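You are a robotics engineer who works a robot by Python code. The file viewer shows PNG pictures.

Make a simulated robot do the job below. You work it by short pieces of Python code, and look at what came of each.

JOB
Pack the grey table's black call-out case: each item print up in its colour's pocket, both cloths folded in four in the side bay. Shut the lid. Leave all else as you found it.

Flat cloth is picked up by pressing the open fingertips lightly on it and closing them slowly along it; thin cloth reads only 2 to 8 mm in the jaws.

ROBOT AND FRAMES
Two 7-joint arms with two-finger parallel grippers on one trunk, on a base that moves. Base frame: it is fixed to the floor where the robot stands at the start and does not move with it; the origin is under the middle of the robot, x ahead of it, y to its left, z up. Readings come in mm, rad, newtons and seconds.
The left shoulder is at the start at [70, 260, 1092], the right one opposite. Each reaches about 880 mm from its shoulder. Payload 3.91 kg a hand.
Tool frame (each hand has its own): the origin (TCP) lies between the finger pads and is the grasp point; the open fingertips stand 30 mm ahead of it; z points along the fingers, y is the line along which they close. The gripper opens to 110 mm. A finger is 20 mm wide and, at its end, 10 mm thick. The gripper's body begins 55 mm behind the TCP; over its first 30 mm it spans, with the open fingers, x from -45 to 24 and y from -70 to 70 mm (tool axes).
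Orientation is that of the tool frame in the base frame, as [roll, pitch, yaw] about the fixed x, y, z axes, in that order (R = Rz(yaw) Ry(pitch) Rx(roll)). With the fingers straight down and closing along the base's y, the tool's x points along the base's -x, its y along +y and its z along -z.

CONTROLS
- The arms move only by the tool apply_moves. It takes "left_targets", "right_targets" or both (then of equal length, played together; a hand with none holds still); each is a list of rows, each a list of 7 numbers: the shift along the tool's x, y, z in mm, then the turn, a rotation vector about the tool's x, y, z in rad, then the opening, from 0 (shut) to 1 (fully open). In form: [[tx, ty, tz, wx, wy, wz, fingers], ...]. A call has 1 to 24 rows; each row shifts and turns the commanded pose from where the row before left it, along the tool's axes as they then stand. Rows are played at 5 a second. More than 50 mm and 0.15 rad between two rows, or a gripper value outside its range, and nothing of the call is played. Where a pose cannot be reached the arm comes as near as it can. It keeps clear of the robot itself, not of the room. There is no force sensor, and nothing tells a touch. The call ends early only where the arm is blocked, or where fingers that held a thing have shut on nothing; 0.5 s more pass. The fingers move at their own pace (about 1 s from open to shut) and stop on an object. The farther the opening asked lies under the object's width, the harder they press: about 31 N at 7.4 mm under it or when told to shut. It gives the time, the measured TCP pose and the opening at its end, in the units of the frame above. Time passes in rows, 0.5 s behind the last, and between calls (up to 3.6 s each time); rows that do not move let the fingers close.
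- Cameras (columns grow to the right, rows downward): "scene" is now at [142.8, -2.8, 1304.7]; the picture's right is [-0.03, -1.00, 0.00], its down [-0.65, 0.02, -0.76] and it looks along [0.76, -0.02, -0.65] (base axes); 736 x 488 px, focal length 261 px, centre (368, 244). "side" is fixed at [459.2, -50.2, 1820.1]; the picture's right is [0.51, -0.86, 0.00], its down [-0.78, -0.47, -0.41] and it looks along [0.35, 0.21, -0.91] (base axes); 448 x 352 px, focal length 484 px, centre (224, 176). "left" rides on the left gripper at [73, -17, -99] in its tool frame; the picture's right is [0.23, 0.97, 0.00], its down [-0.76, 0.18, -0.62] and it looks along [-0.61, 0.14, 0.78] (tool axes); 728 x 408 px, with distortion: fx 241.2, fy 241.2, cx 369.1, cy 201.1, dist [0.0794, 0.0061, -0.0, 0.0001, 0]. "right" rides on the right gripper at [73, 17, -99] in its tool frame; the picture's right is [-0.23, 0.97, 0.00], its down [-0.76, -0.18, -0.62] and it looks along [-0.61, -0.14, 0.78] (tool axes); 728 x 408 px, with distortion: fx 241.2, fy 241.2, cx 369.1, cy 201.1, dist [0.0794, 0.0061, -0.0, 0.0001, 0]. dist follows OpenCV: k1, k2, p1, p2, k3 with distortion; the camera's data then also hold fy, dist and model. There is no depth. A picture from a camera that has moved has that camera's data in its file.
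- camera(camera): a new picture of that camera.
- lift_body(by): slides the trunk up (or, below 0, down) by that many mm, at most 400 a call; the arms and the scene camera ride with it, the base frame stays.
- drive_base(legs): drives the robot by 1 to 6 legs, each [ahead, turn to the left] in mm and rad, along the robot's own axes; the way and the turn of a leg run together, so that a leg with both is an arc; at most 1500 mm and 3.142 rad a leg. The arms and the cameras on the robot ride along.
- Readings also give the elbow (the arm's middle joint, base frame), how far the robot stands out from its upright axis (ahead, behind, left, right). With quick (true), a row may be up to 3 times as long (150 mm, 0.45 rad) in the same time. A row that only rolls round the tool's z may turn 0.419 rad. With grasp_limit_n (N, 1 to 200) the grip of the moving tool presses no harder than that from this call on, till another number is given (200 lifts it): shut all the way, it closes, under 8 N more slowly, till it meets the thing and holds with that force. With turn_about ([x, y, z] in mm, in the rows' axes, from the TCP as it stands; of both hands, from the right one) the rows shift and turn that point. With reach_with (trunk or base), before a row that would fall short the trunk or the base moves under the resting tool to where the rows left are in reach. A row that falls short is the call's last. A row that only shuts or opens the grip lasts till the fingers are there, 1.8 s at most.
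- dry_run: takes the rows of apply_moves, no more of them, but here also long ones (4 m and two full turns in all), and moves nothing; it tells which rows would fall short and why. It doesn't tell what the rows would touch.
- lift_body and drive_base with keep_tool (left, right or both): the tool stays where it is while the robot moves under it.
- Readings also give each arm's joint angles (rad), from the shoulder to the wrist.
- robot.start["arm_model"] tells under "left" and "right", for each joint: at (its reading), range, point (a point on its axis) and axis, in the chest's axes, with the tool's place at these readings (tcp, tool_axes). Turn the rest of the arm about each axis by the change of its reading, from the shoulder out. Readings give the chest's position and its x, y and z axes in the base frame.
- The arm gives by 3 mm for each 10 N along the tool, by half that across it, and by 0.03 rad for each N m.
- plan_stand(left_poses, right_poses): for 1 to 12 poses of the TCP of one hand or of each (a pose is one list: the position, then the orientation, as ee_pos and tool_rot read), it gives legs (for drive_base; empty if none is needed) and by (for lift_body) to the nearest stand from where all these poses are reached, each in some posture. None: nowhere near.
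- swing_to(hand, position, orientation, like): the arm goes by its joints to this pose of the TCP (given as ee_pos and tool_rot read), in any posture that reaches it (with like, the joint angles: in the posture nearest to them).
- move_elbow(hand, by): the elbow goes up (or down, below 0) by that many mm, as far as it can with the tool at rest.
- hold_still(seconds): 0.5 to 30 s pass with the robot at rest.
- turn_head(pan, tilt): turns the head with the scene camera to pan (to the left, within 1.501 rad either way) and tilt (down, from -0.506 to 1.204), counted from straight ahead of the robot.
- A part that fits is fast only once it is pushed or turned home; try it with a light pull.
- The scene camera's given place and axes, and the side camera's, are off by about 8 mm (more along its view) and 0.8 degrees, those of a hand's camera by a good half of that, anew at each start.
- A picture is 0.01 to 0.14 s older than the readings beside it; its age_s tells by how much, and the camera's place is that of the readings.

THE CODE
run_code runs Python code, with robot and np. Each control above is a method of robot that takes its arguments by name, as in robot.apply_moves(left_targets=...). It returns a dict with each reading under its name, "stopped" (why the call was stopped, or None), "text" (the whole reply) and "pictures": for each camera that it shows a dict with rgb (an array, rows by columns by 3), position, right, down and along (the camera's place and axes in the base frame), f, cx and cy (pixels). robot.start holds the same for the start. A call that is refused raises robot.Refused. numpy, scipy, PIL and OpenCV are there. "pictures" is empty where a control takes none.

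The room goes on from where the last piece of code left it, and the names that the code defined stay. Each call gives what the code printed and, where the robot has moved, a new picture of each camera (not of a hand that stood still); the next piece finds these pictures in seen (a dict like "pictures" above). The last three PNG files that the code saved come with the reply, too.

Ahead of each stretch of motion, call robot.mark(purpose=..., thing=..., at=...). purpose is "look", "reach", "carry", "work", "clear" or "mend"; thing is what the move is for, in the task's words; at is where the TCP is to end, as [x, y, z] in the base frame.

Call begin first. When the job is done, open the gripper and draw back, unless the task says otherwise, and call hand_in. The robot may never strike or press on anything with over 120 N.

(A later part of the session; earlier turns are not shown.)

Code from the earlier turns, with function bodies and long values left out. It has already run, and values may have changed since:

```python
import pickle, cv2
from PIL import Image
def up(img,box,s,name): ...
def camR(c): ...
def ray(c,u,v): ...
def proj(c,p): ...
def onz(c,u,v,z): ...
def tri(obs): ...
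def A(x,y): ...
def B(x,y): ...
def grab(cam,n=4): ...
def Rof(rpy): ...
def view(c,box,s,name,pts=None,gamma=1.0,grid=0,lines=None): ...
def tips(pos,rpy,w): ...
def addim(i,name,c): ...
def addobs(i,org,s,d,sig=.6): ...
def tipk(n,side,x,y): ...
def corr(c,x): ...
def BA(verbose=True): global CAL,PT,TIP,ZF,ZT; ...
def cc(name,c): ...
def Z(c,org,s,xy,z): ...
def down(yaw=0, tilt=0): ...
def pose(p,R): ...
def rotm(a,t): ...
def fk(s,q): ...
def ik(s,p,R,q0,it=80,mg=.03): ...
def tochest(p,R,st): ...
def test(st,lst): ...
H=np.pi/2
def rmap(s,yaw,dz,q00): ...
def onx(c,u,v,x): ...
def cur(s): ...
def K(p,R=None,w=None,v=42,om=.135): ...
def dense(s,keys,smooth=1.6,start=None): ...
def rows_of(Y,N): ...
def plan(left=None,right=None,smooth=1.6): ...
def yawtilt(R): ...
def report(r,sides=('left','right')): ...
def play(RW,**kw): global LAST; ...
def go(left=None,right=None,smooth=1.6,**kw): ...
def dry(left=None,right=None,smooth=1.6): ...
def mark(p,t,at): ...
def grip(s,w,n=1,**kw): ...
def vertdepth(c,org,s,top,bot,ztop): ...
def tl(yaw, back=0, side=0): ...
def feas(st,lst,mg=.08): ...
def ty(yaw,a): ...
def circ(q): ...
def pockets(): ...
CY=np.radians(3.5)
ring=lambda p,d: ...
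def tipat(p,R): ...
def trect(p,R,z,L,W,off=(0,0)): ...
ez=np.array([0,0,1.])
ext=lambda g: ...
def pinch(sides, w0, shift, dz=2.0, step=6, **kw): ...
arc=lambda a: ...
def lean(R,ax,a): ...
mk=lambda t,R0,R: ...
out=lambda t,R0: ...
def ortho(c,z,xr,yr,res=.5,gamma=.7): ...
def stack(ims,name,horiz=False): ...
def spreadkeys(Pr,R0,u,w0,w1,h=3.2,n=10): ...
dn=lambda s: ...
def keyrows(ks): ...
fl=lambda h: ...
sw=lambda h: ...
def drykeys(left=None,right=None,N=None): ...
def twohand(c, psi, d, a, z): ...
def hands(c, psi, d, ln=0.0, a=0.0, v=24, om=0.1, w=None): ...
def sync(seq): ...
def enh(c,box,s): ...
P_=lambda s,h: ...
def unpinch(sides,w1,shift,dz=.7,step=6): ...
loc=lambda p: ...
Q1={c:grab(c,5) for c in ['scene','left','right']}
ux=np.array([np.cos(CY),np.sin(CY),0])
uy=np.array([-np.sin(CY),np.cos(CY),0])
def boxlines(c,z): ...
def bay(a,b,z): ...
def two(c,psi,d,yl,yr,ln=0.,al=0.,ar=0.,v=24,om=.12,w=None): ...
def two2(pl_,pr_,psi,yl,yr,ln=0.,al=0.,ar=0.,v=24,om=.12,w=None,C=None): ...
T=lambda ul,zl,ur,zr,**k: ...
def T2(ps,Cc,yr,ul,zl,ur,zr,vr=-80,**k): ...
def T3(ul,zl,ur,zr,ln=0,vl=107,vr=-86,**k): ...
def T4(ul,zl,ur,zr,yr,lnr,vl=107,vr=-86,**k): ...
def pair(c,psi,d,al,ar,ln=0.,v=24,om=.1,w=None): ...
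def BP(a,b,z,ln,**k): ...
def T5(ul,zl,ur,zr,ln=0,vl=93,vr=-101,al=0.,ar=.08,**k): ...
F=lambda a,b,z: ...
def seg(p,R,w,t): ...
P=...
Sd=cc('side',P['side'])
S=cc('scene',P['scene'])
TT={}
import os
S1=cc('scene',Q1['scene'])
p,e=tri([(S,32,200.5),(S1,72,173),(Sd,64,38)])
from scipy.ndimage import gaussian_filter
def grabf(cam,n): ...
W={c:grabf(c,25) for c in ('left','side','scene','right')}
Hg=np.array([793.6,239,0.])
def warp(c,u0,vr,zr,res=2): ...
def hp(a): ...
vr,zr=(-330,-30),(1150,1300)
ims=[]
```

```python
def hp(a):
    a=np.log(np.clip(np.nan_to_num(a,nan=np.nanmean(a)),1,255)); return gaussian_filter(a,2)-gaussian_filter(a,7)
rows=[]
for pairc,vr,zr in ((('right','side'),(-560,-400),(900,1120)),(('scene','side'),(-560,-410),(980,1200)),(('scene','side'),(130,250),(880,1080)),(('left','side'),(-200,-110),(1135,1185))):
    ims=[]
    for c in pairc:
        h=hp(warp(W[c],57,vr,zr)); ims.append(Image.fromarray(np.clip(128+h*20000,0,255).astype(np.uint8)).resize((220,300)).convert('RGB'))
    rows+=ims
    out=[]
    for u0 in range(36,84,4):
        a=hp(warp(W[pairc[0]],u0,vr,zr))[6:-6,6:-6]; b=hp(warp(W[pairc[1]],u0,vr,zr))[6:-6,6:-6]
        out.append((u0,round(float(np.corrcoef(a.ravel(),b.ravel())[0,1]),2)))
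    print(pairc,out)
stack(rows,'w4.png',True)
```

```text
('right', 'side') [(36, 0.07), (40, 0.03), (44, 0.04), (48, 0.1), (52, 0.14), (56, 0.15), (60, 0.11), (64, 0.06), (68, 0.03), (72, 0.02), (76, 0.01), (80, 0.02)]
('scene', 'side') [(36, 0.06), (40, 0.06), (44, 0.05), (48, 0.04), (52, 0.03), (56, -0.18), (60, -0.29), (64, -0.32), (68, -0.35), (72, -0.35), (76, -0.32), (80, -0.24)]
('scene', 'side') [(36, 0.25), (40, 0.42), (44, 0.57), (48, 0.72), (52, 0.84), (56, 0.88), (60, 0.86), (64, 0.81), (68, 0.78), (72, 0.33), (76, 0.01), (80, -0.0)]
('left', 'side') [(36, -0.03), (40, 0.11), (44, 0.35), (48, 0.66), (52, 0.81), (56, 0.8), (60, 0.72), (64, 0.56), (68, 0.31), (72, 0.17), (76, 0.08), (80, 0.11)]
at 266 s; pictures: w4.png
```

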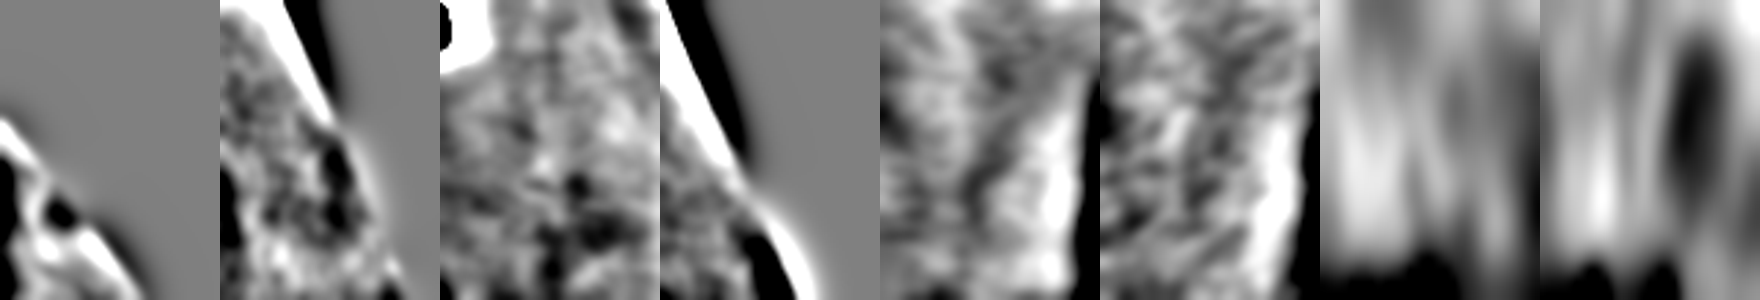

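```python
V0=-127.   # along the hinge from hL: the tab's middle is at about -133
def W3(u_,z_,v_=V0): return Hg+ux*u_+uy*v_+ez*z_
def lidpose(U,phi,w,v_=V0):
    R=lean(down(-H+CY),uy,-(H-phi)); return W3(U[0],U[1],v_)-R[:,2]*30-R[:,1]*w/2,R
rad=np.radians
print([round(float((TT[k]-Hg)@uy),1) for k in TT])
p1,R1_=lidpose((-25,1142),rad(57),40); p2,R2_=lidpose((30,1124),rad(58),40); p3,R3_=lidpose((38,1119),rad(58),40)
# whole arc, for reach
def arc(th,phi,w,d):
    r_=243.; er=np.array([-np.cos(th),np.sin(th)]); en=np.array([np.sin(th),np.cos(th)]); f=np.array([np.cos(phi),-np.sin(phi)])
    E=np.array([0,873.])+er*r_+en*6
    U=E+f*d if th>=phi else E-er*d
    return lidpose(U,phi,w)
ks=[K(p1,R1_,40),K(p3,R3_,40)]+[K(*arc(rad(t),rad(f),w,d),w) for t,f,w,d in [(98.8,58,40,5),(75,58,26,9),(50,48,18,16),(25,35,18,19),(0,25,18,20)]]
print(drykeys(ks))
L=[K(p1,R1_,40,v=30),K(p2,R2_,40,v=20),K(p3,R3_,40,v=7)]
r=dry(L)
if 'every row' in r['text']:
    mark('reach','lid',p3)
    go(L)
    T1=cc('left',grab('left',8))
    fin=[[p3+R3_[:,2]*30+R3_[:,1]*a+R3_[:,0]*b for a,b in [(20,10),(30,10),(30,-10),(20,-10),(20,10)]]]
    tab=[[W3(37,1113,-99.5),W3(37,1113,-166.5),W3(43,1112.5,-166.5),W3(43,1112.5,-99.5),W3(37,1113,-99.5),W3(34.5,1097,-99.5)]]
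    view(T1,(330,40,530,240),6,'w5.png',gamma=.6,grid=20,lines=[proj(T1,x) for x in fin+tab])
```

```text
[-99.6, -166.5, -99.1, -167.0, -98.8]
left hand would fall short: row 6, 7 (row 6: the arm would meet the robot's body; short by 67.0 mm and 0.14 rad; no clear posture reaches the last pose from here; it does with the base -200.0 mm ahead and 0.0 to the left and the trunk moved by 150.0; it does with the tool turned by [-0.14, -0.384, -0.332] rad about the base axes
dry 9 every row is in reach
left [ 807.1  112.7 1133.5] rpy0 [0.564, 0.002, -1.514] w 40.7 q [2.34, 0.19, -2.27, 1.69, -1.16, 0.15, 1.86]
t 268.1 stopped None chest [159.1, 192.0, 1190.2]
at 268 s; pictures: scene, left, side, w5.png
```

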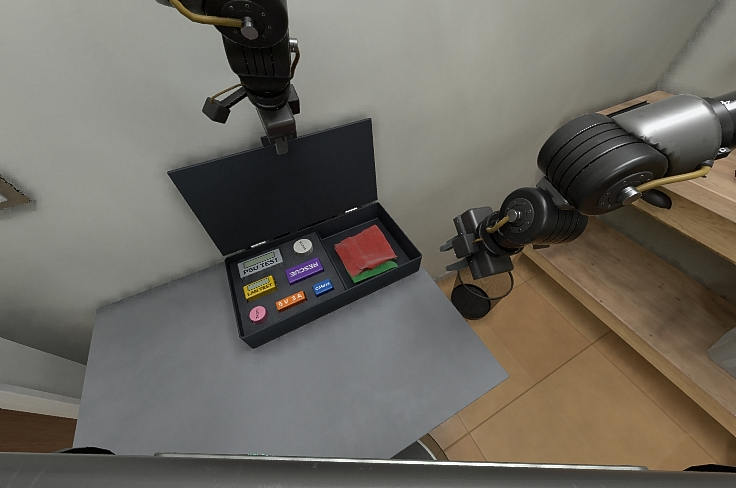

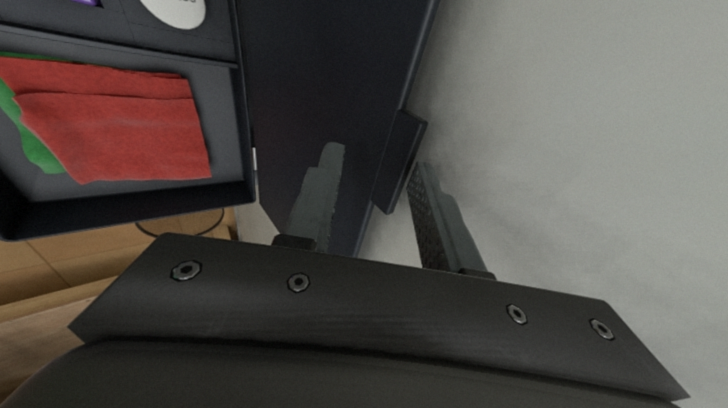

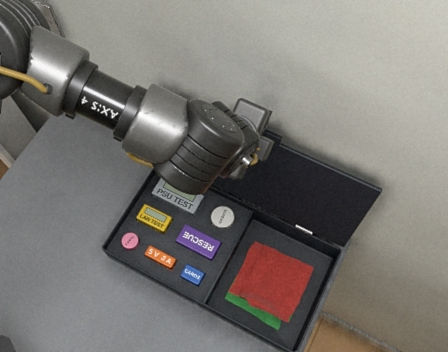

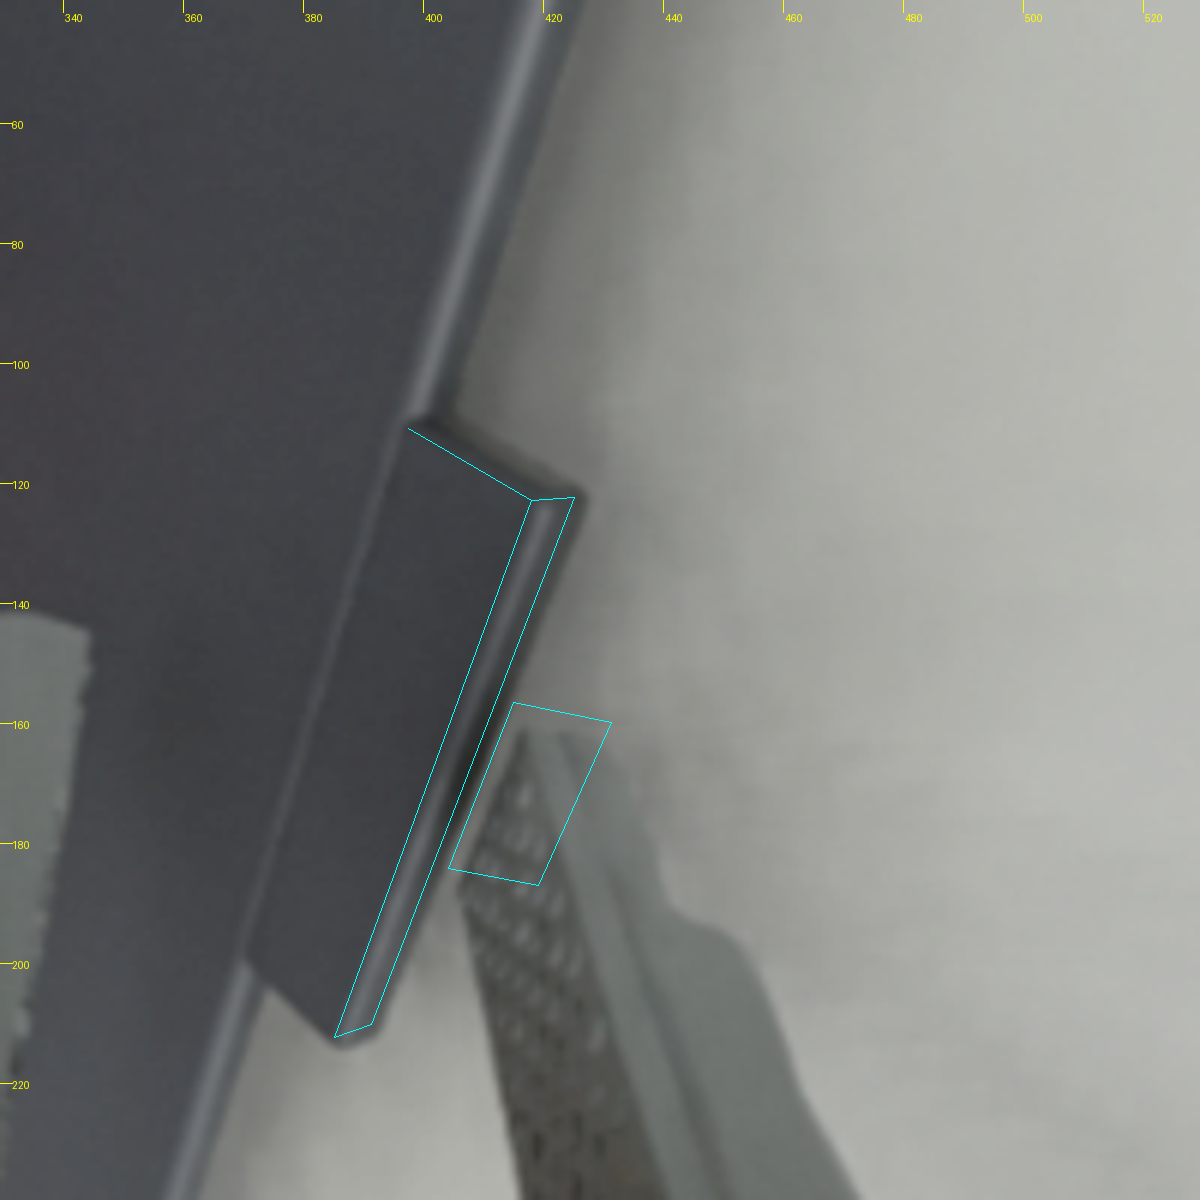

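```python
def arcE(th,phi,w,d):
    er=np.array([-np.cos(th),np.sin(th)]); en=np.array([np.sin(th),np.cos(th)]); f=np.array([np.cos(phi),-np.sin(phi)])
    return lidpose(np.array([0,873.])+er*243.5+en*7+f*d,phi,w)
def arcB(th,phi,w,d):
    er=np.array([-np.cos(th),np.sin(th)]); f=np.array([np.cos(phi),-np.sin(phi)]); y=np.array([np.sin(phi),np.cos(phi)])
    return lidpose(np.array([0,873.])+er*243.5+f*d+y*w,phi,w)
for fe in (40,45,50,55,60):
    ks=[K(*arcE(rad(85),rad(58),24,7),24),K(*arcE(rad(60),rad(max(fe,52)),20,16),20),K(*arcB(rad(45),rad(max(fe,50)),20,17),20),K(*arcB(rad(30),rad(max(fe,45)),22,17),22),K(*arcB(rad(15),rad(fe),28,17),28),K(*arcB(rad(-1),rad(fe),34,17),34)]
    print(fe,drykeys(ks))
```

```text
40 left hand would fall short: row 5, 6 (row 5: joint 5, 7 at its end (1 is at the shoulder); short by 63.0 mm and 0.087 rad; the last pose is in reach with the trunk moved by 200.0 mm; with reach_with the robot looks for a place from which the rows are in reach)
45 left hand would fall short: row 5, 6 (row 5: joint 5, 7 at its end (1 is at the shoulder); short by 62.0 mm and 0.0 rad; the last pose is in reach with the trunk moved by 150.0 mm; with reach_with the robot looks for a place from which the rows are in reach)
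50 left hand would fall short: row 5, 6 (row 5: the arm would meet the robot's body; short by 38.0 mm and 0.0 rad; the last pose is in reach with the trunk moved by -150.0 mm; with reach_with the robot looks for a place from which the rows are in reach)
55 left hand would fall short: row 6 (row 6: joint 5, 7 at its end (1 is at the shoulder); short by 22.0 mm and 0.0 rad; the last pose is in reach with the trunk moved by -100.0 mm; with reach_with the robot looks for a place from which the rows are in reach)
60 every row is in reach
at 268 s; pictures: scene, side
```

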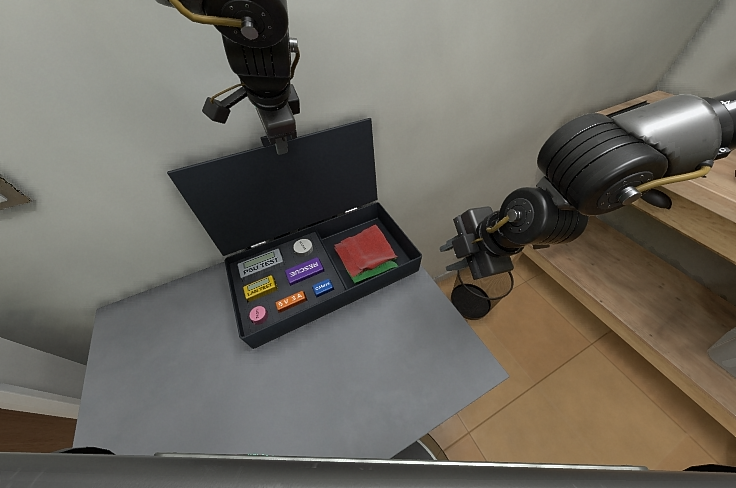

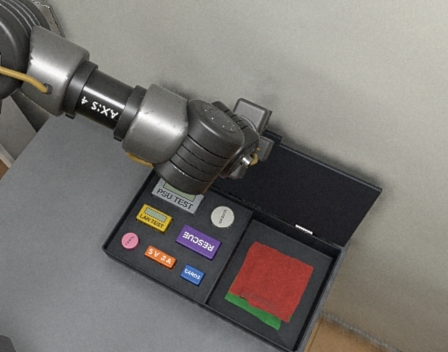

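```python
f58=rad(58)
ks=[K(*lidpose((46,1116.5),f58,40),40,v=6),K(*lidpose((46.8,1108),f58,40),40,v=5),K(*arcE(rad(97),f58,40,7.5),40,v=5),K(*arcE(rad(93),f58,40,7.5),40,v=9),K(*arcE(rad(88),f58,32,7.5),32,v=11),K(*arcE(rad(83),f58,25,8.5),25,v=11)]
r=dry(ks,smooth=1.0)
if 'every row' in r['text']:
    mark('work','lid',ks[-1]['p'])
    go(ks,smooth=1.0)
    T2_=cc('left',grab('left',4))
    view(T2_,(290,60,490,260),5,'w5.png',gamma=.6,grid=20)
```

```text
dry 11 every row is in reach
left [ 756.4  108.3 1127.2] rpy0 [0.552, 0.002, -1.512] w 23.9 q [2.34, 0.19, -2.15, 1.84, -1.25, 0.12, 2.01]
t 271.0 stopped None chest [159.0, 191.7, 1191.0]
at 271 s; pictures: scene, left, side, w5.png
```

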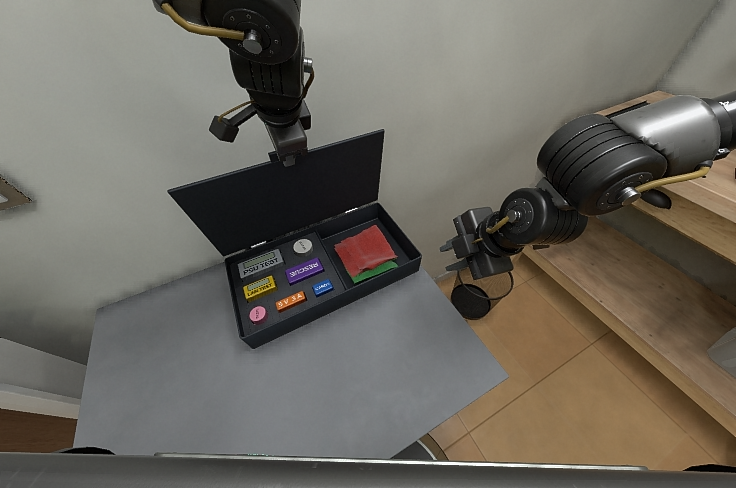

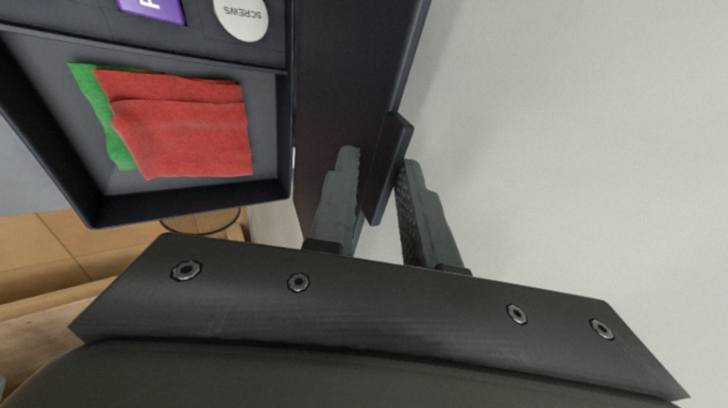

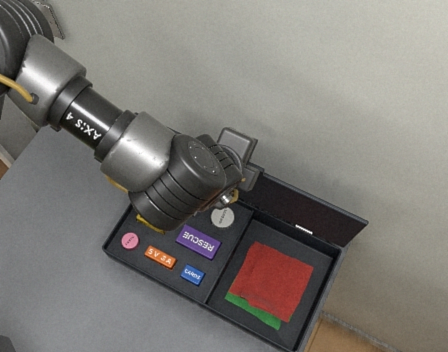

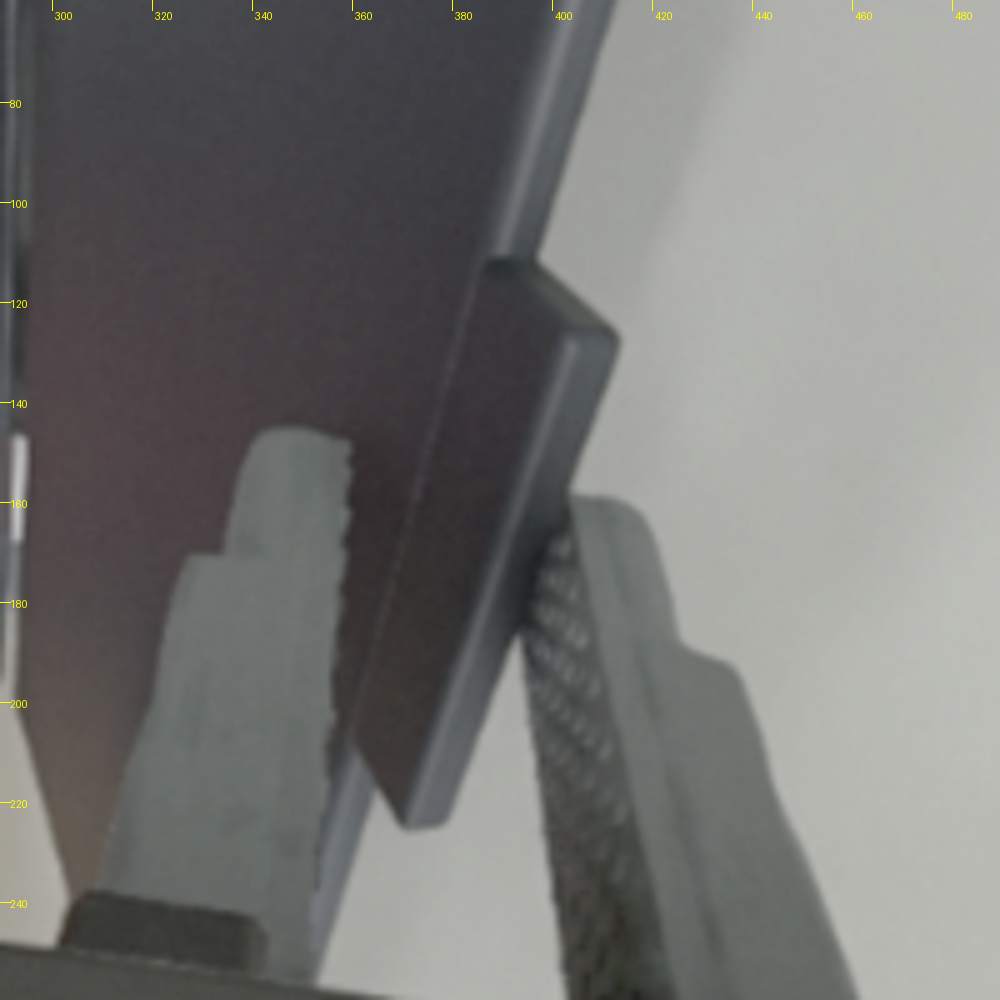

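```python
f60=rad(60)
ks=[K(*arcE(rad(76),f58,22,11),22,v=18),K(*arcE(rad(68),rad(59),20,15),20,v=22),K(*arcE(rad(60),f60,19,18),19,v=24),K(*arcB(rad(50),f60,19,20),19,v=24),K(*arcB(rad(42),f60,21,21),21,v=24),K(*arcB(rad(34),f60,24,21),24,v=24),K(*arcB(rad(27),f60,27,21),27,v=22),K(*arcB(rad(20),f60,32,21),32,v=18)]
r=dry(ks,smooth=1.0)
if 'every row' in r['text']:
    mark('work','lid',ks[-1]['p'])
    go(ks,smooth=1.0)
    T3_=cc('left',grab('left',4)); T4_=cc('right',grab('right',4))
    def tabl(th):
        er=np.array([-np.cos(th),np.sin(th)]); en=np.array([np.sin(th),np.cos(th)]); q=lambda r_,n_,v_:W3(*(np.array([0,873.])+er*r_+en*n_),v_)
        return [[q(227,0,-99.5),q(243.5,0,-99.5),q(243.5,7,-99.5),q(227,7,-99.5)],[q(243.5,7,-99.5),q(243.5,7,-166.5),q(243.5,0,-166.5),q(243.5,0,-99.5)]]
    view(T3_,(290,60,490,260),5,'w5.png',gamma=.6,grid=20,lines=[proj(T3_,x) for x in tabl(rad(20))])
```

```text
dry 13 every row is in reach
left [581.9  98.2 971.6] rpy0 [0.527, 0.002, -1.508] w 30.4 q [2.16, -0.2, -2.14, 2.28, -1.2, -0.1, 2.84]
t 274.1 stopped None chest [158.7, 192.0, 1189.9]
at 274 s; pictures: scene, left, side, w5.png
```

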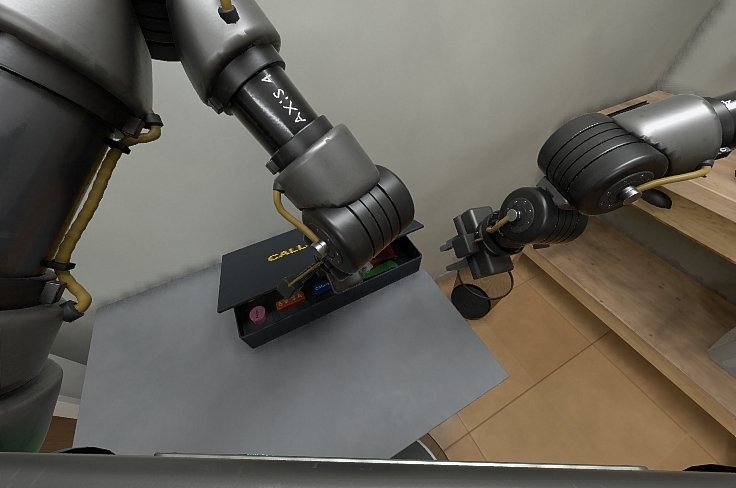

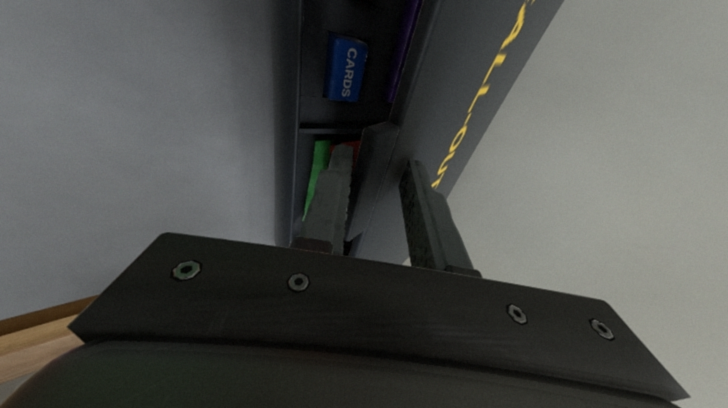

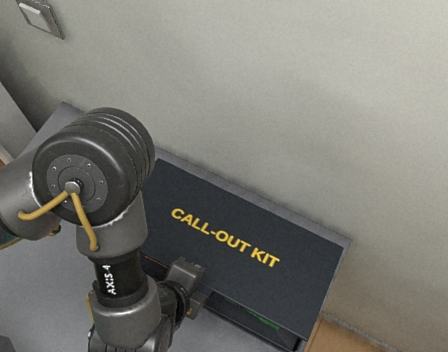

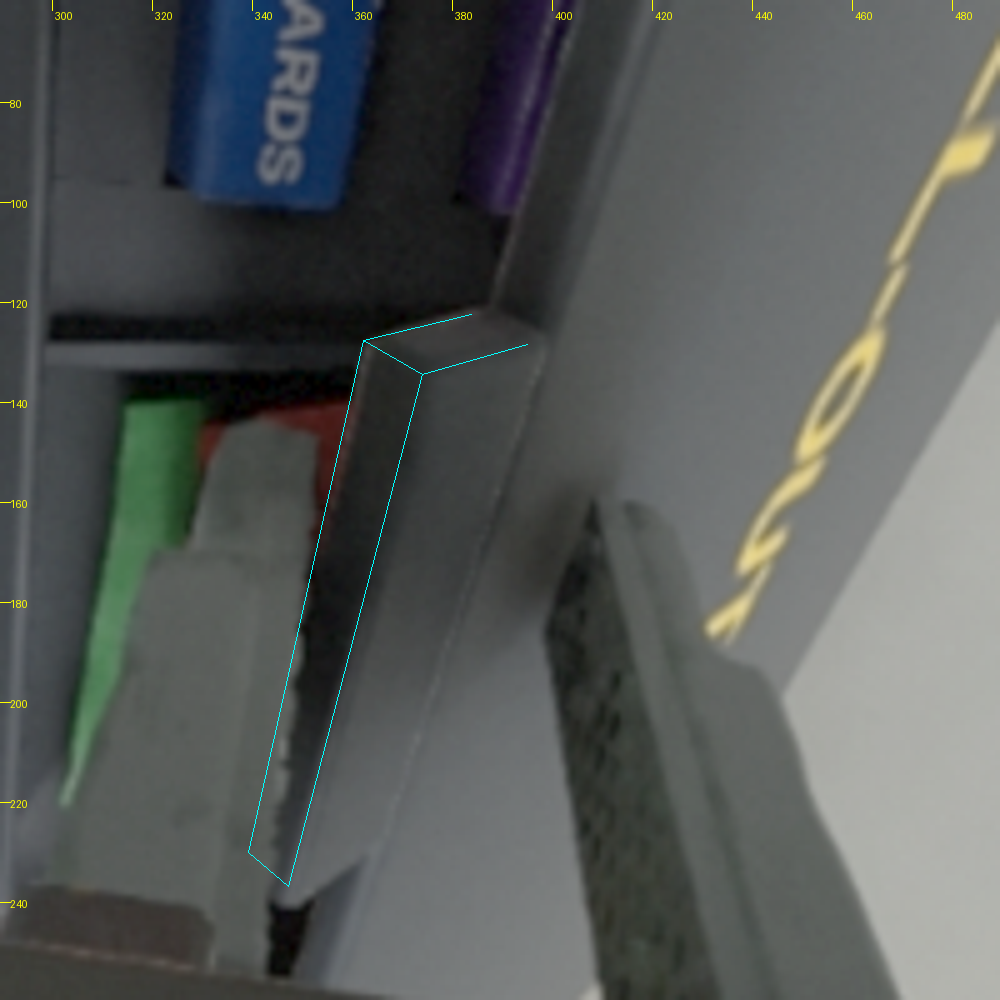

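```python
ks=[K(*arcB(rad(14),f60,38,21),38,v=12),K(*arcB(rad(8),f60,45,21),45,v=10),K(*arcB(rad(3),f60,51,21),51,v=8),K(*arcB(rad(-.6),f60,54,20),54,v=6)]
r=dry(ks,smooth=1.0)
if 'every row' in r['text']:
    mark('work','lid',ks[-1]['p'])
    go(ks,smooth=1.0)
    T3_=cc('left',grab('left',4)); T4_=cc('right',grab('right',6))
    stack([view(T3_,(270,0,490,260),4,'w5.png',gamma=.6,grid=20,lines=[proj(T3_,x) for x in tabl(0)]),view(T4_,(200,50,440,260),4,'w5.png',gamma=.6,grid=20)],'w6.png',True)
```

```text
dry 10 every row is in reach
left [576.6  98.7 893.8] rpy0 [0.529, -0.002, -1.507] w 54.7 q [1.94, -0.28, -2.26, 2.21, -1.23, -0.27, 2.91]
t 276.9 stopped None chest [158.2, 191.9, 1189.7]
at 277 s; pictures: scene, left, side, w5.png, w6.png
```

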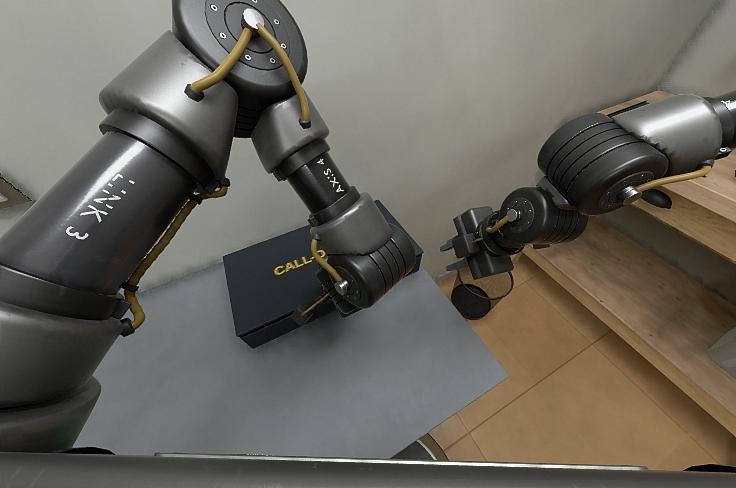

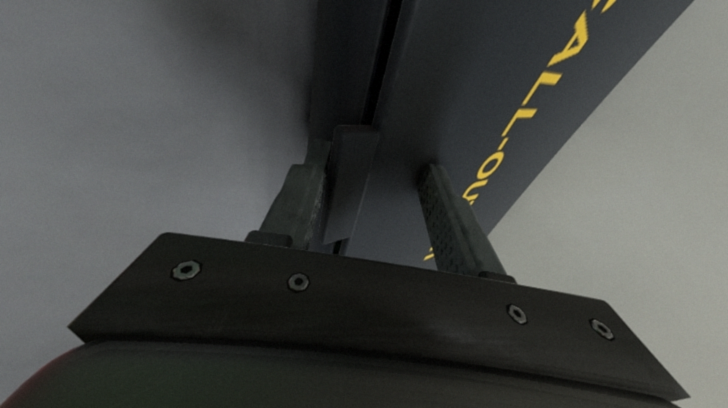

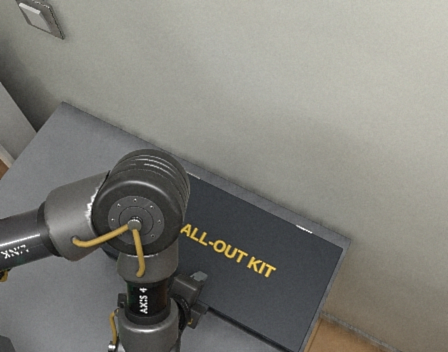

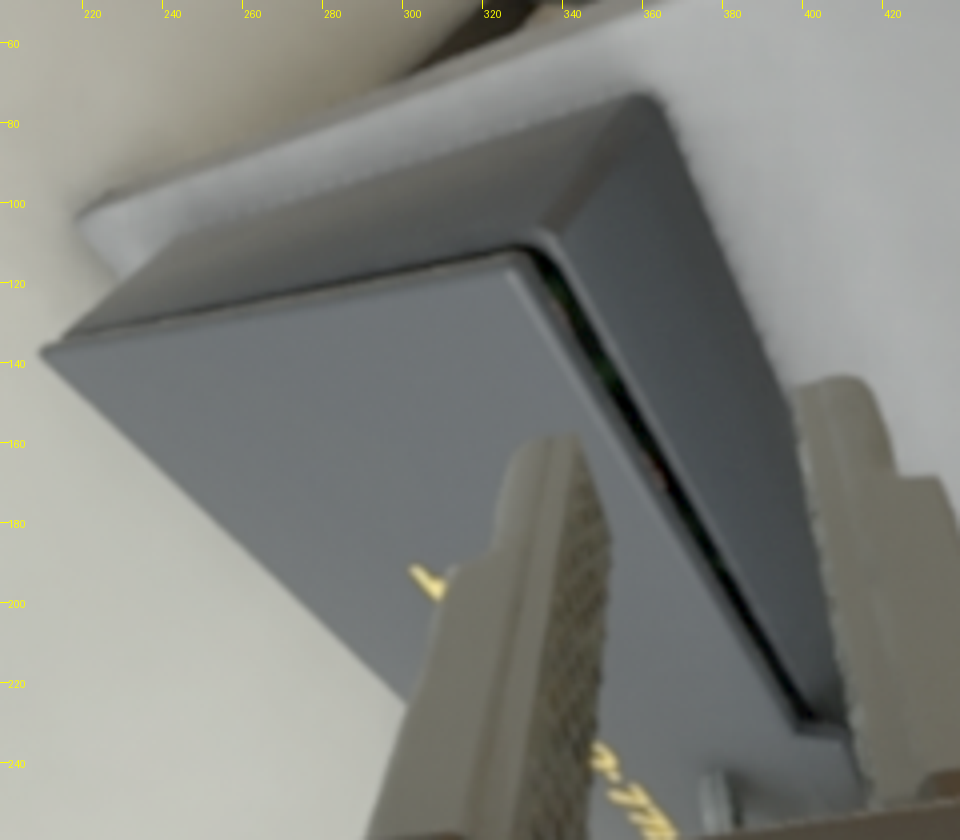

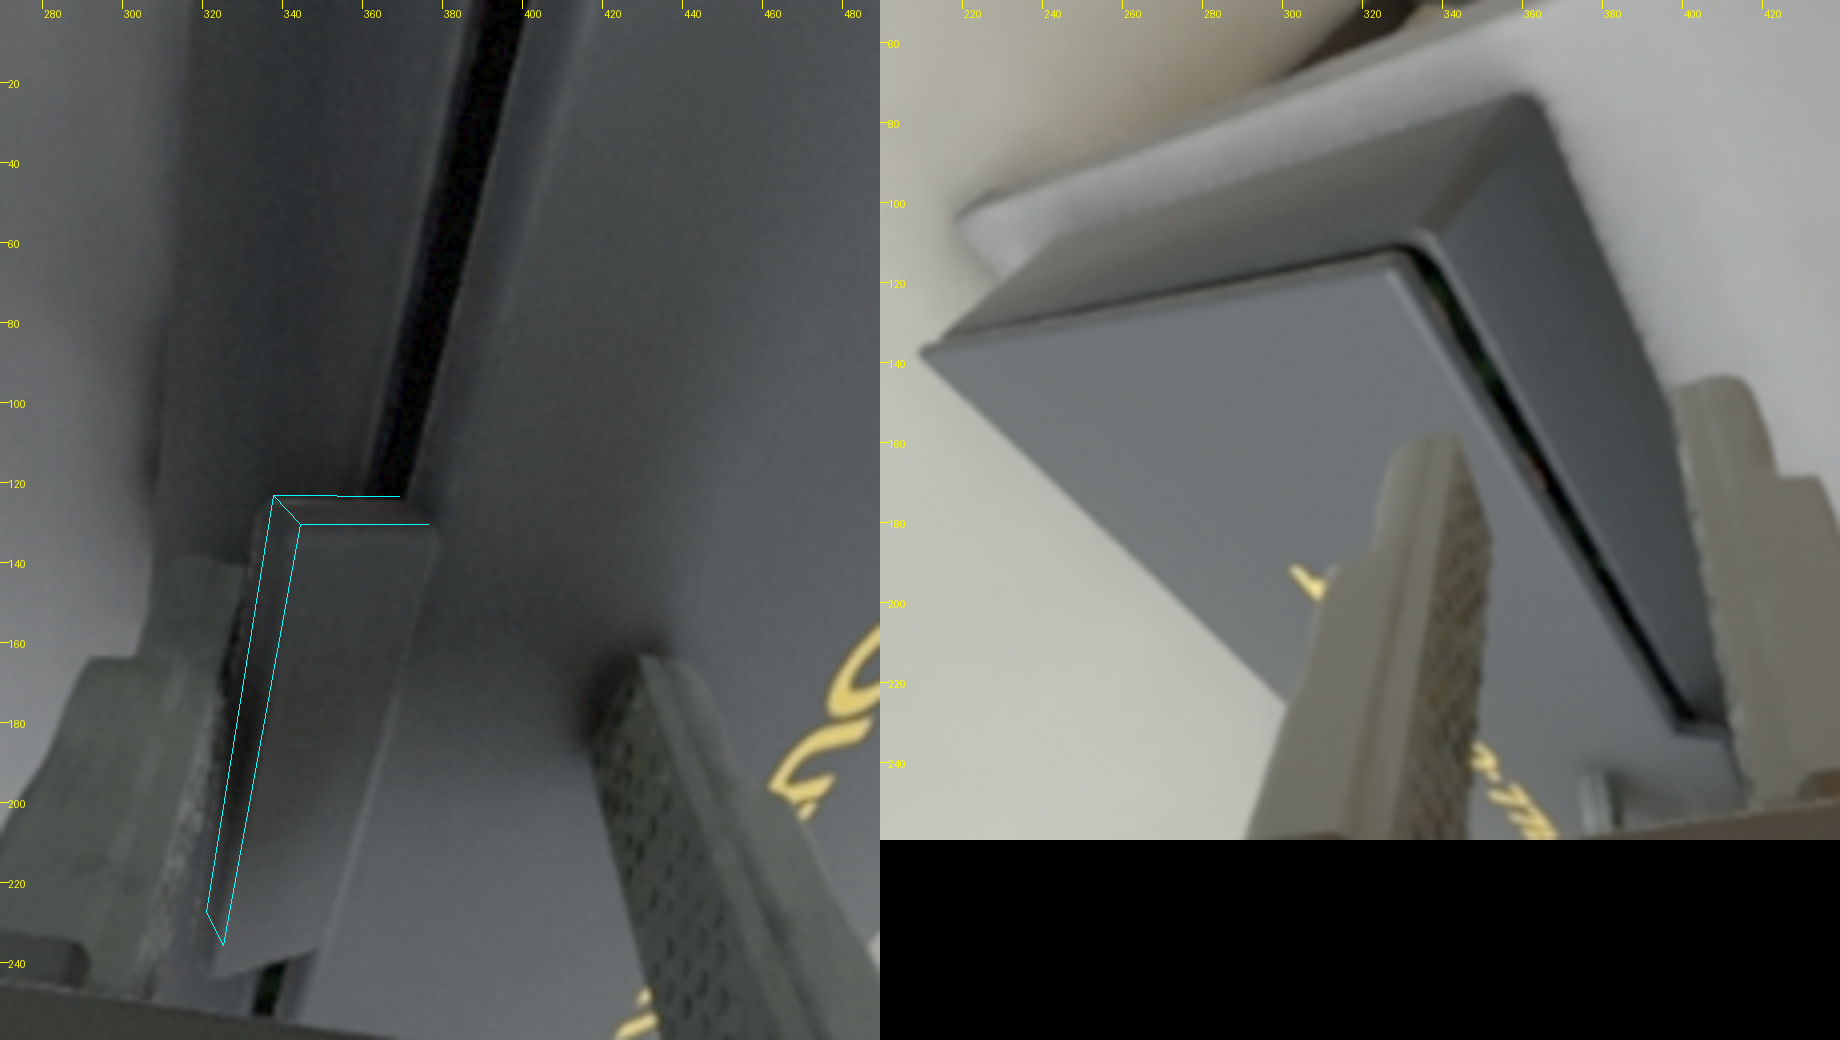

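```python
p0,R0=cur('left')
ks=[K(p0-ez*6-ux*1,None,None,v=4),K(p0-ez*11-ux*4,None,None,v=4)]
r=dry(ks,smooth=1.0)
if 'every row' in r['text']:
    mark('work','lid',ks[-1]['p'])
    go(ks,smooth=1.0); print('short',cur('left')[0]-ks[-1]['p'])
    T3_=cc('left',grab('left',4)); T4_=cc('right',grab('right',6))
    a=view(T3_,(270,0,490,260),4,'w5.png',gamma=.6,grid=20); b=view(T4_,(200,50,440,260),4,'w6.png',gamma=.6,grid=20)
```

```text
dry 4 every row is in reach
left [575.7  98.6 885.8] rpy0 [0.543, -0.002, -1.503] w 55.6 q [1.92, -0.3, -2.28, 2.2, -1.25, -0.29, 2.94]
t 277.9 stopped None chest [158.5, 192.1, 1189.8]
short [3.1 0.1 3. ]
at 278 s; pictures: scene, left, side, w5.png, w6.png
```

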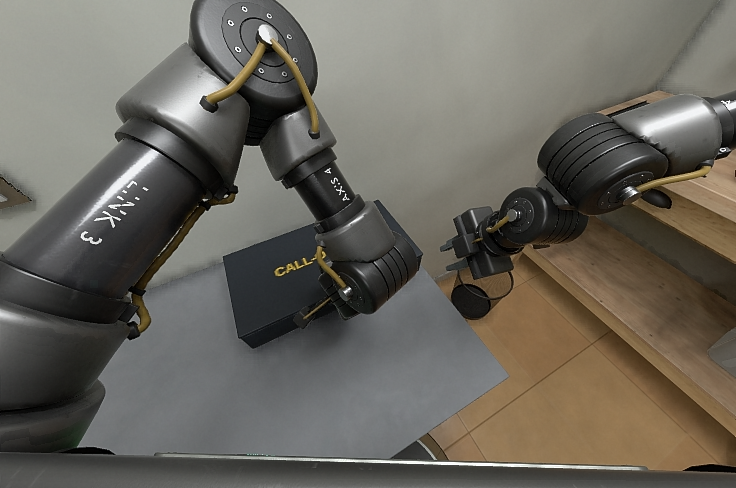

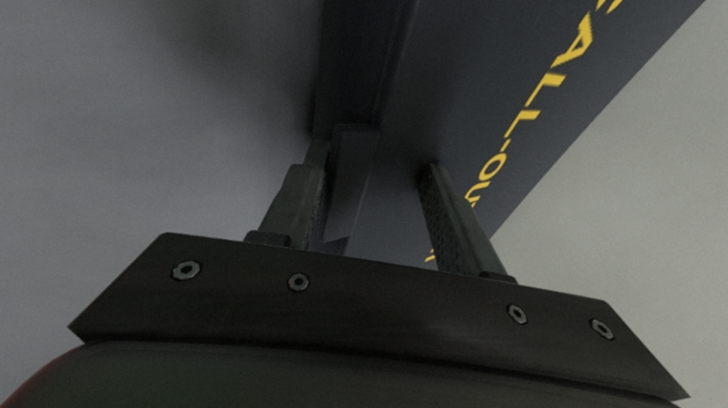

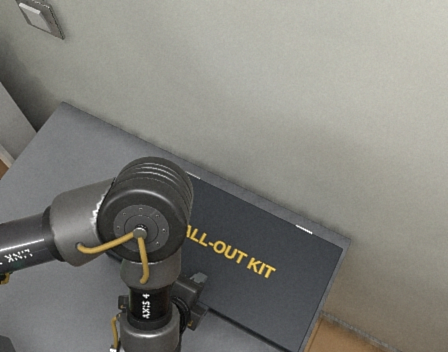

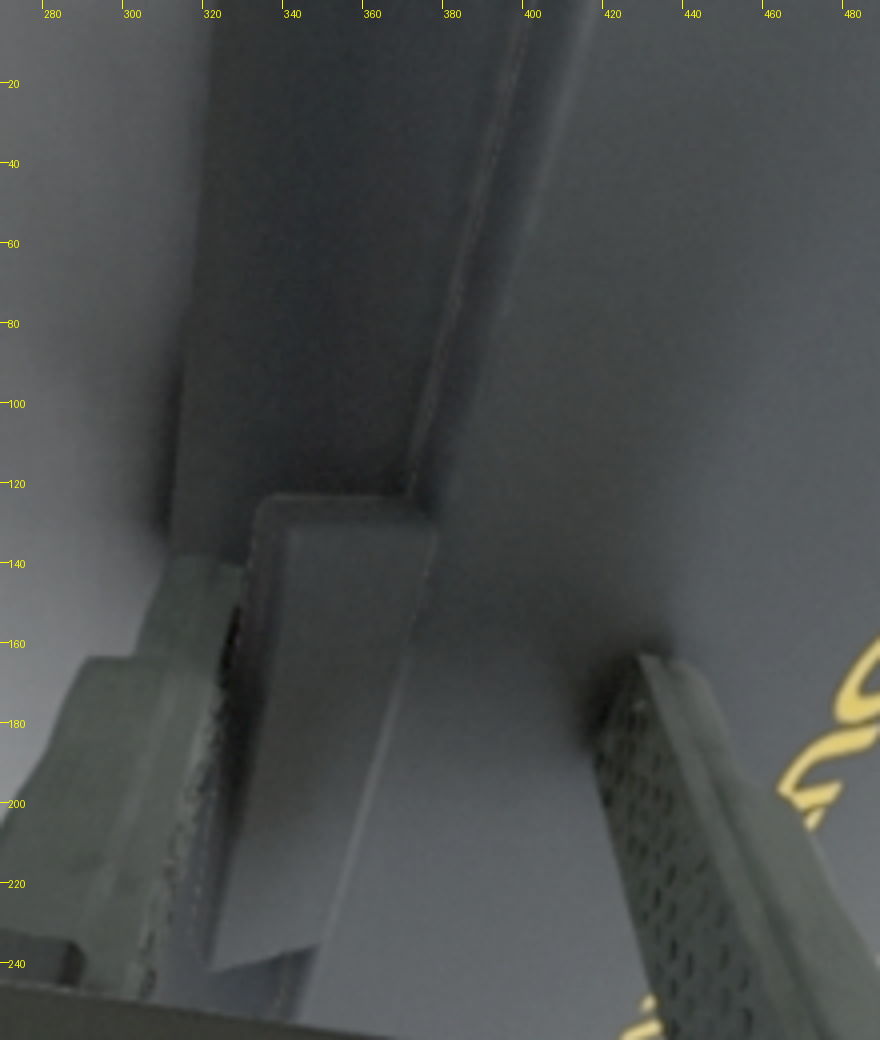

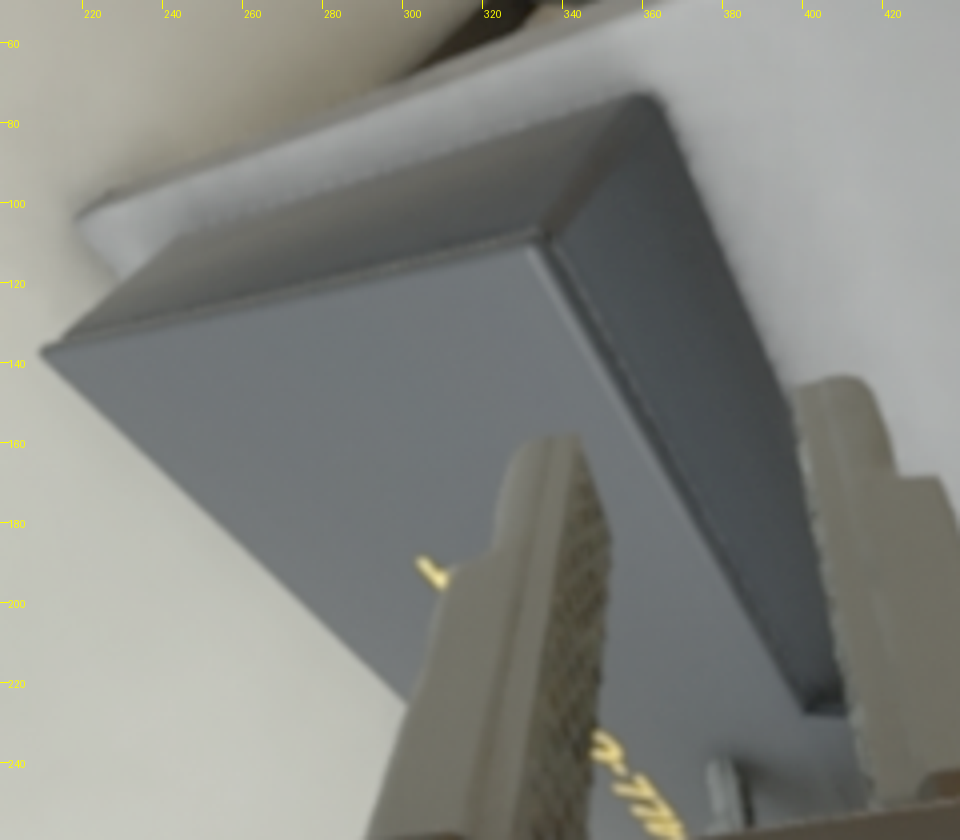

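```python
p0,R0=cur('left'); Re=lean(down(-H-.25),uy,-.25)
ks=[K(p0-R0[:,2]*10-ux*3,None,62,v=7),K(p0-R0[:,2]*38-ux*5,None,80,v=18),K([500,215,1010],Re,110,v=34)]
pr_,Rr=cur('right')
kr=[K(pr_+[-5,-15,35],None,110,v=5)]
r=dry(ks,kr,smooth=1.0)
if 'every row' in r['text']:
    mark('clear','lid',ks[-1]['p'])
    go(ks,kr,smooth=1.0)
    P={c:grab(c,5) for c in ['scene','left','right','side']}
    a=view(P['scene'],(200,180,440,370),5,'w5.png',gamma=.6); b=view(P['right'],(190,40,450,270),4,'w6.png',gamma=.6)
```

```text
dry 9 left hand would fall short: row 6, 7, 8, 9 (row 6: joint 4 at its end (1 is at the shoulder); short by 6.0 mm and 0.017 rad; the last pose is in reach with the trunk moved by -200.0 mm; with reach_with the robot looks for a place from which the rows are in reach)
at 278 s; pictures: scene, side
```

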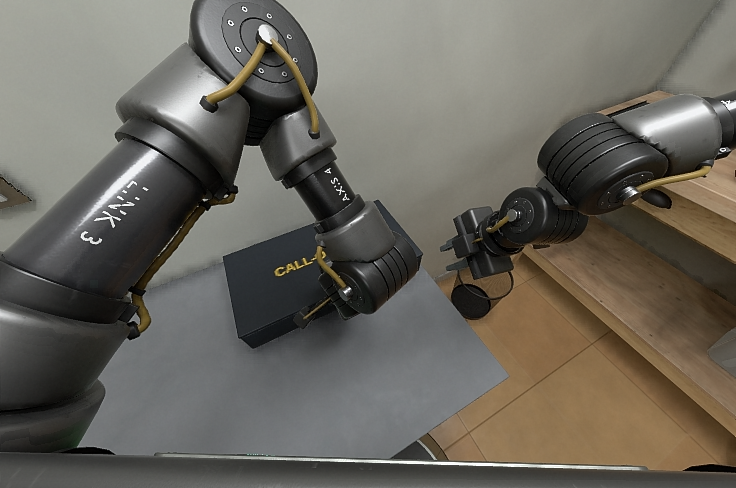

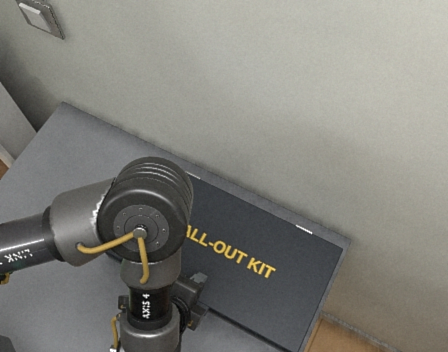

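```python
Re=lean(down(-H-.2),uy,-.1)
ks=[K(p0-R0[:,2]*10-ux*3,None,62,v=7),K(p0-R0[:,2]*38-ux*5,None,80,v=18),K([545,125,1040],Re,110,v=30)]
kr=[K(pr_+[0,-10,35],None,110,v=5)]
r=dry(ks,kr,smooth=1.0)
if 'every row' in r['text']:
    mark('clear','lid',ks[-1]['p'])
    go(ks,kr,smooth=1.0)
    P={c:grab(c,5) for c in ['scene','left','right','side']}
    a=view(P['scene'],(200,180,440,370),5,'w5.png',gamma=.6); b=view(P['right'],(190,40,450,270),4,'w6.png',gamma=.6)
```

```text
dry 9 every row is in reach
left [ 545.4  125.  1036.7] rpy0 [0.077, 0.019, -1.777] w 110.0 q [2.22, 0.2, -1.92, 2.31, -1.06, 0.29, 2.31]
right [ 501.3 -138.4 1006.4] rpy0 [-0.453, -0.178, 1.494] w 109.6 q [2.05, 0.61, -2.0, 2.4, -0.93, -0.26, 1.4]
t 280.4 stopped None chest [159.2, 192.0, 1190.4]
at 280 s; pictures: scene, right, left, side, w5.png, w6.png
```

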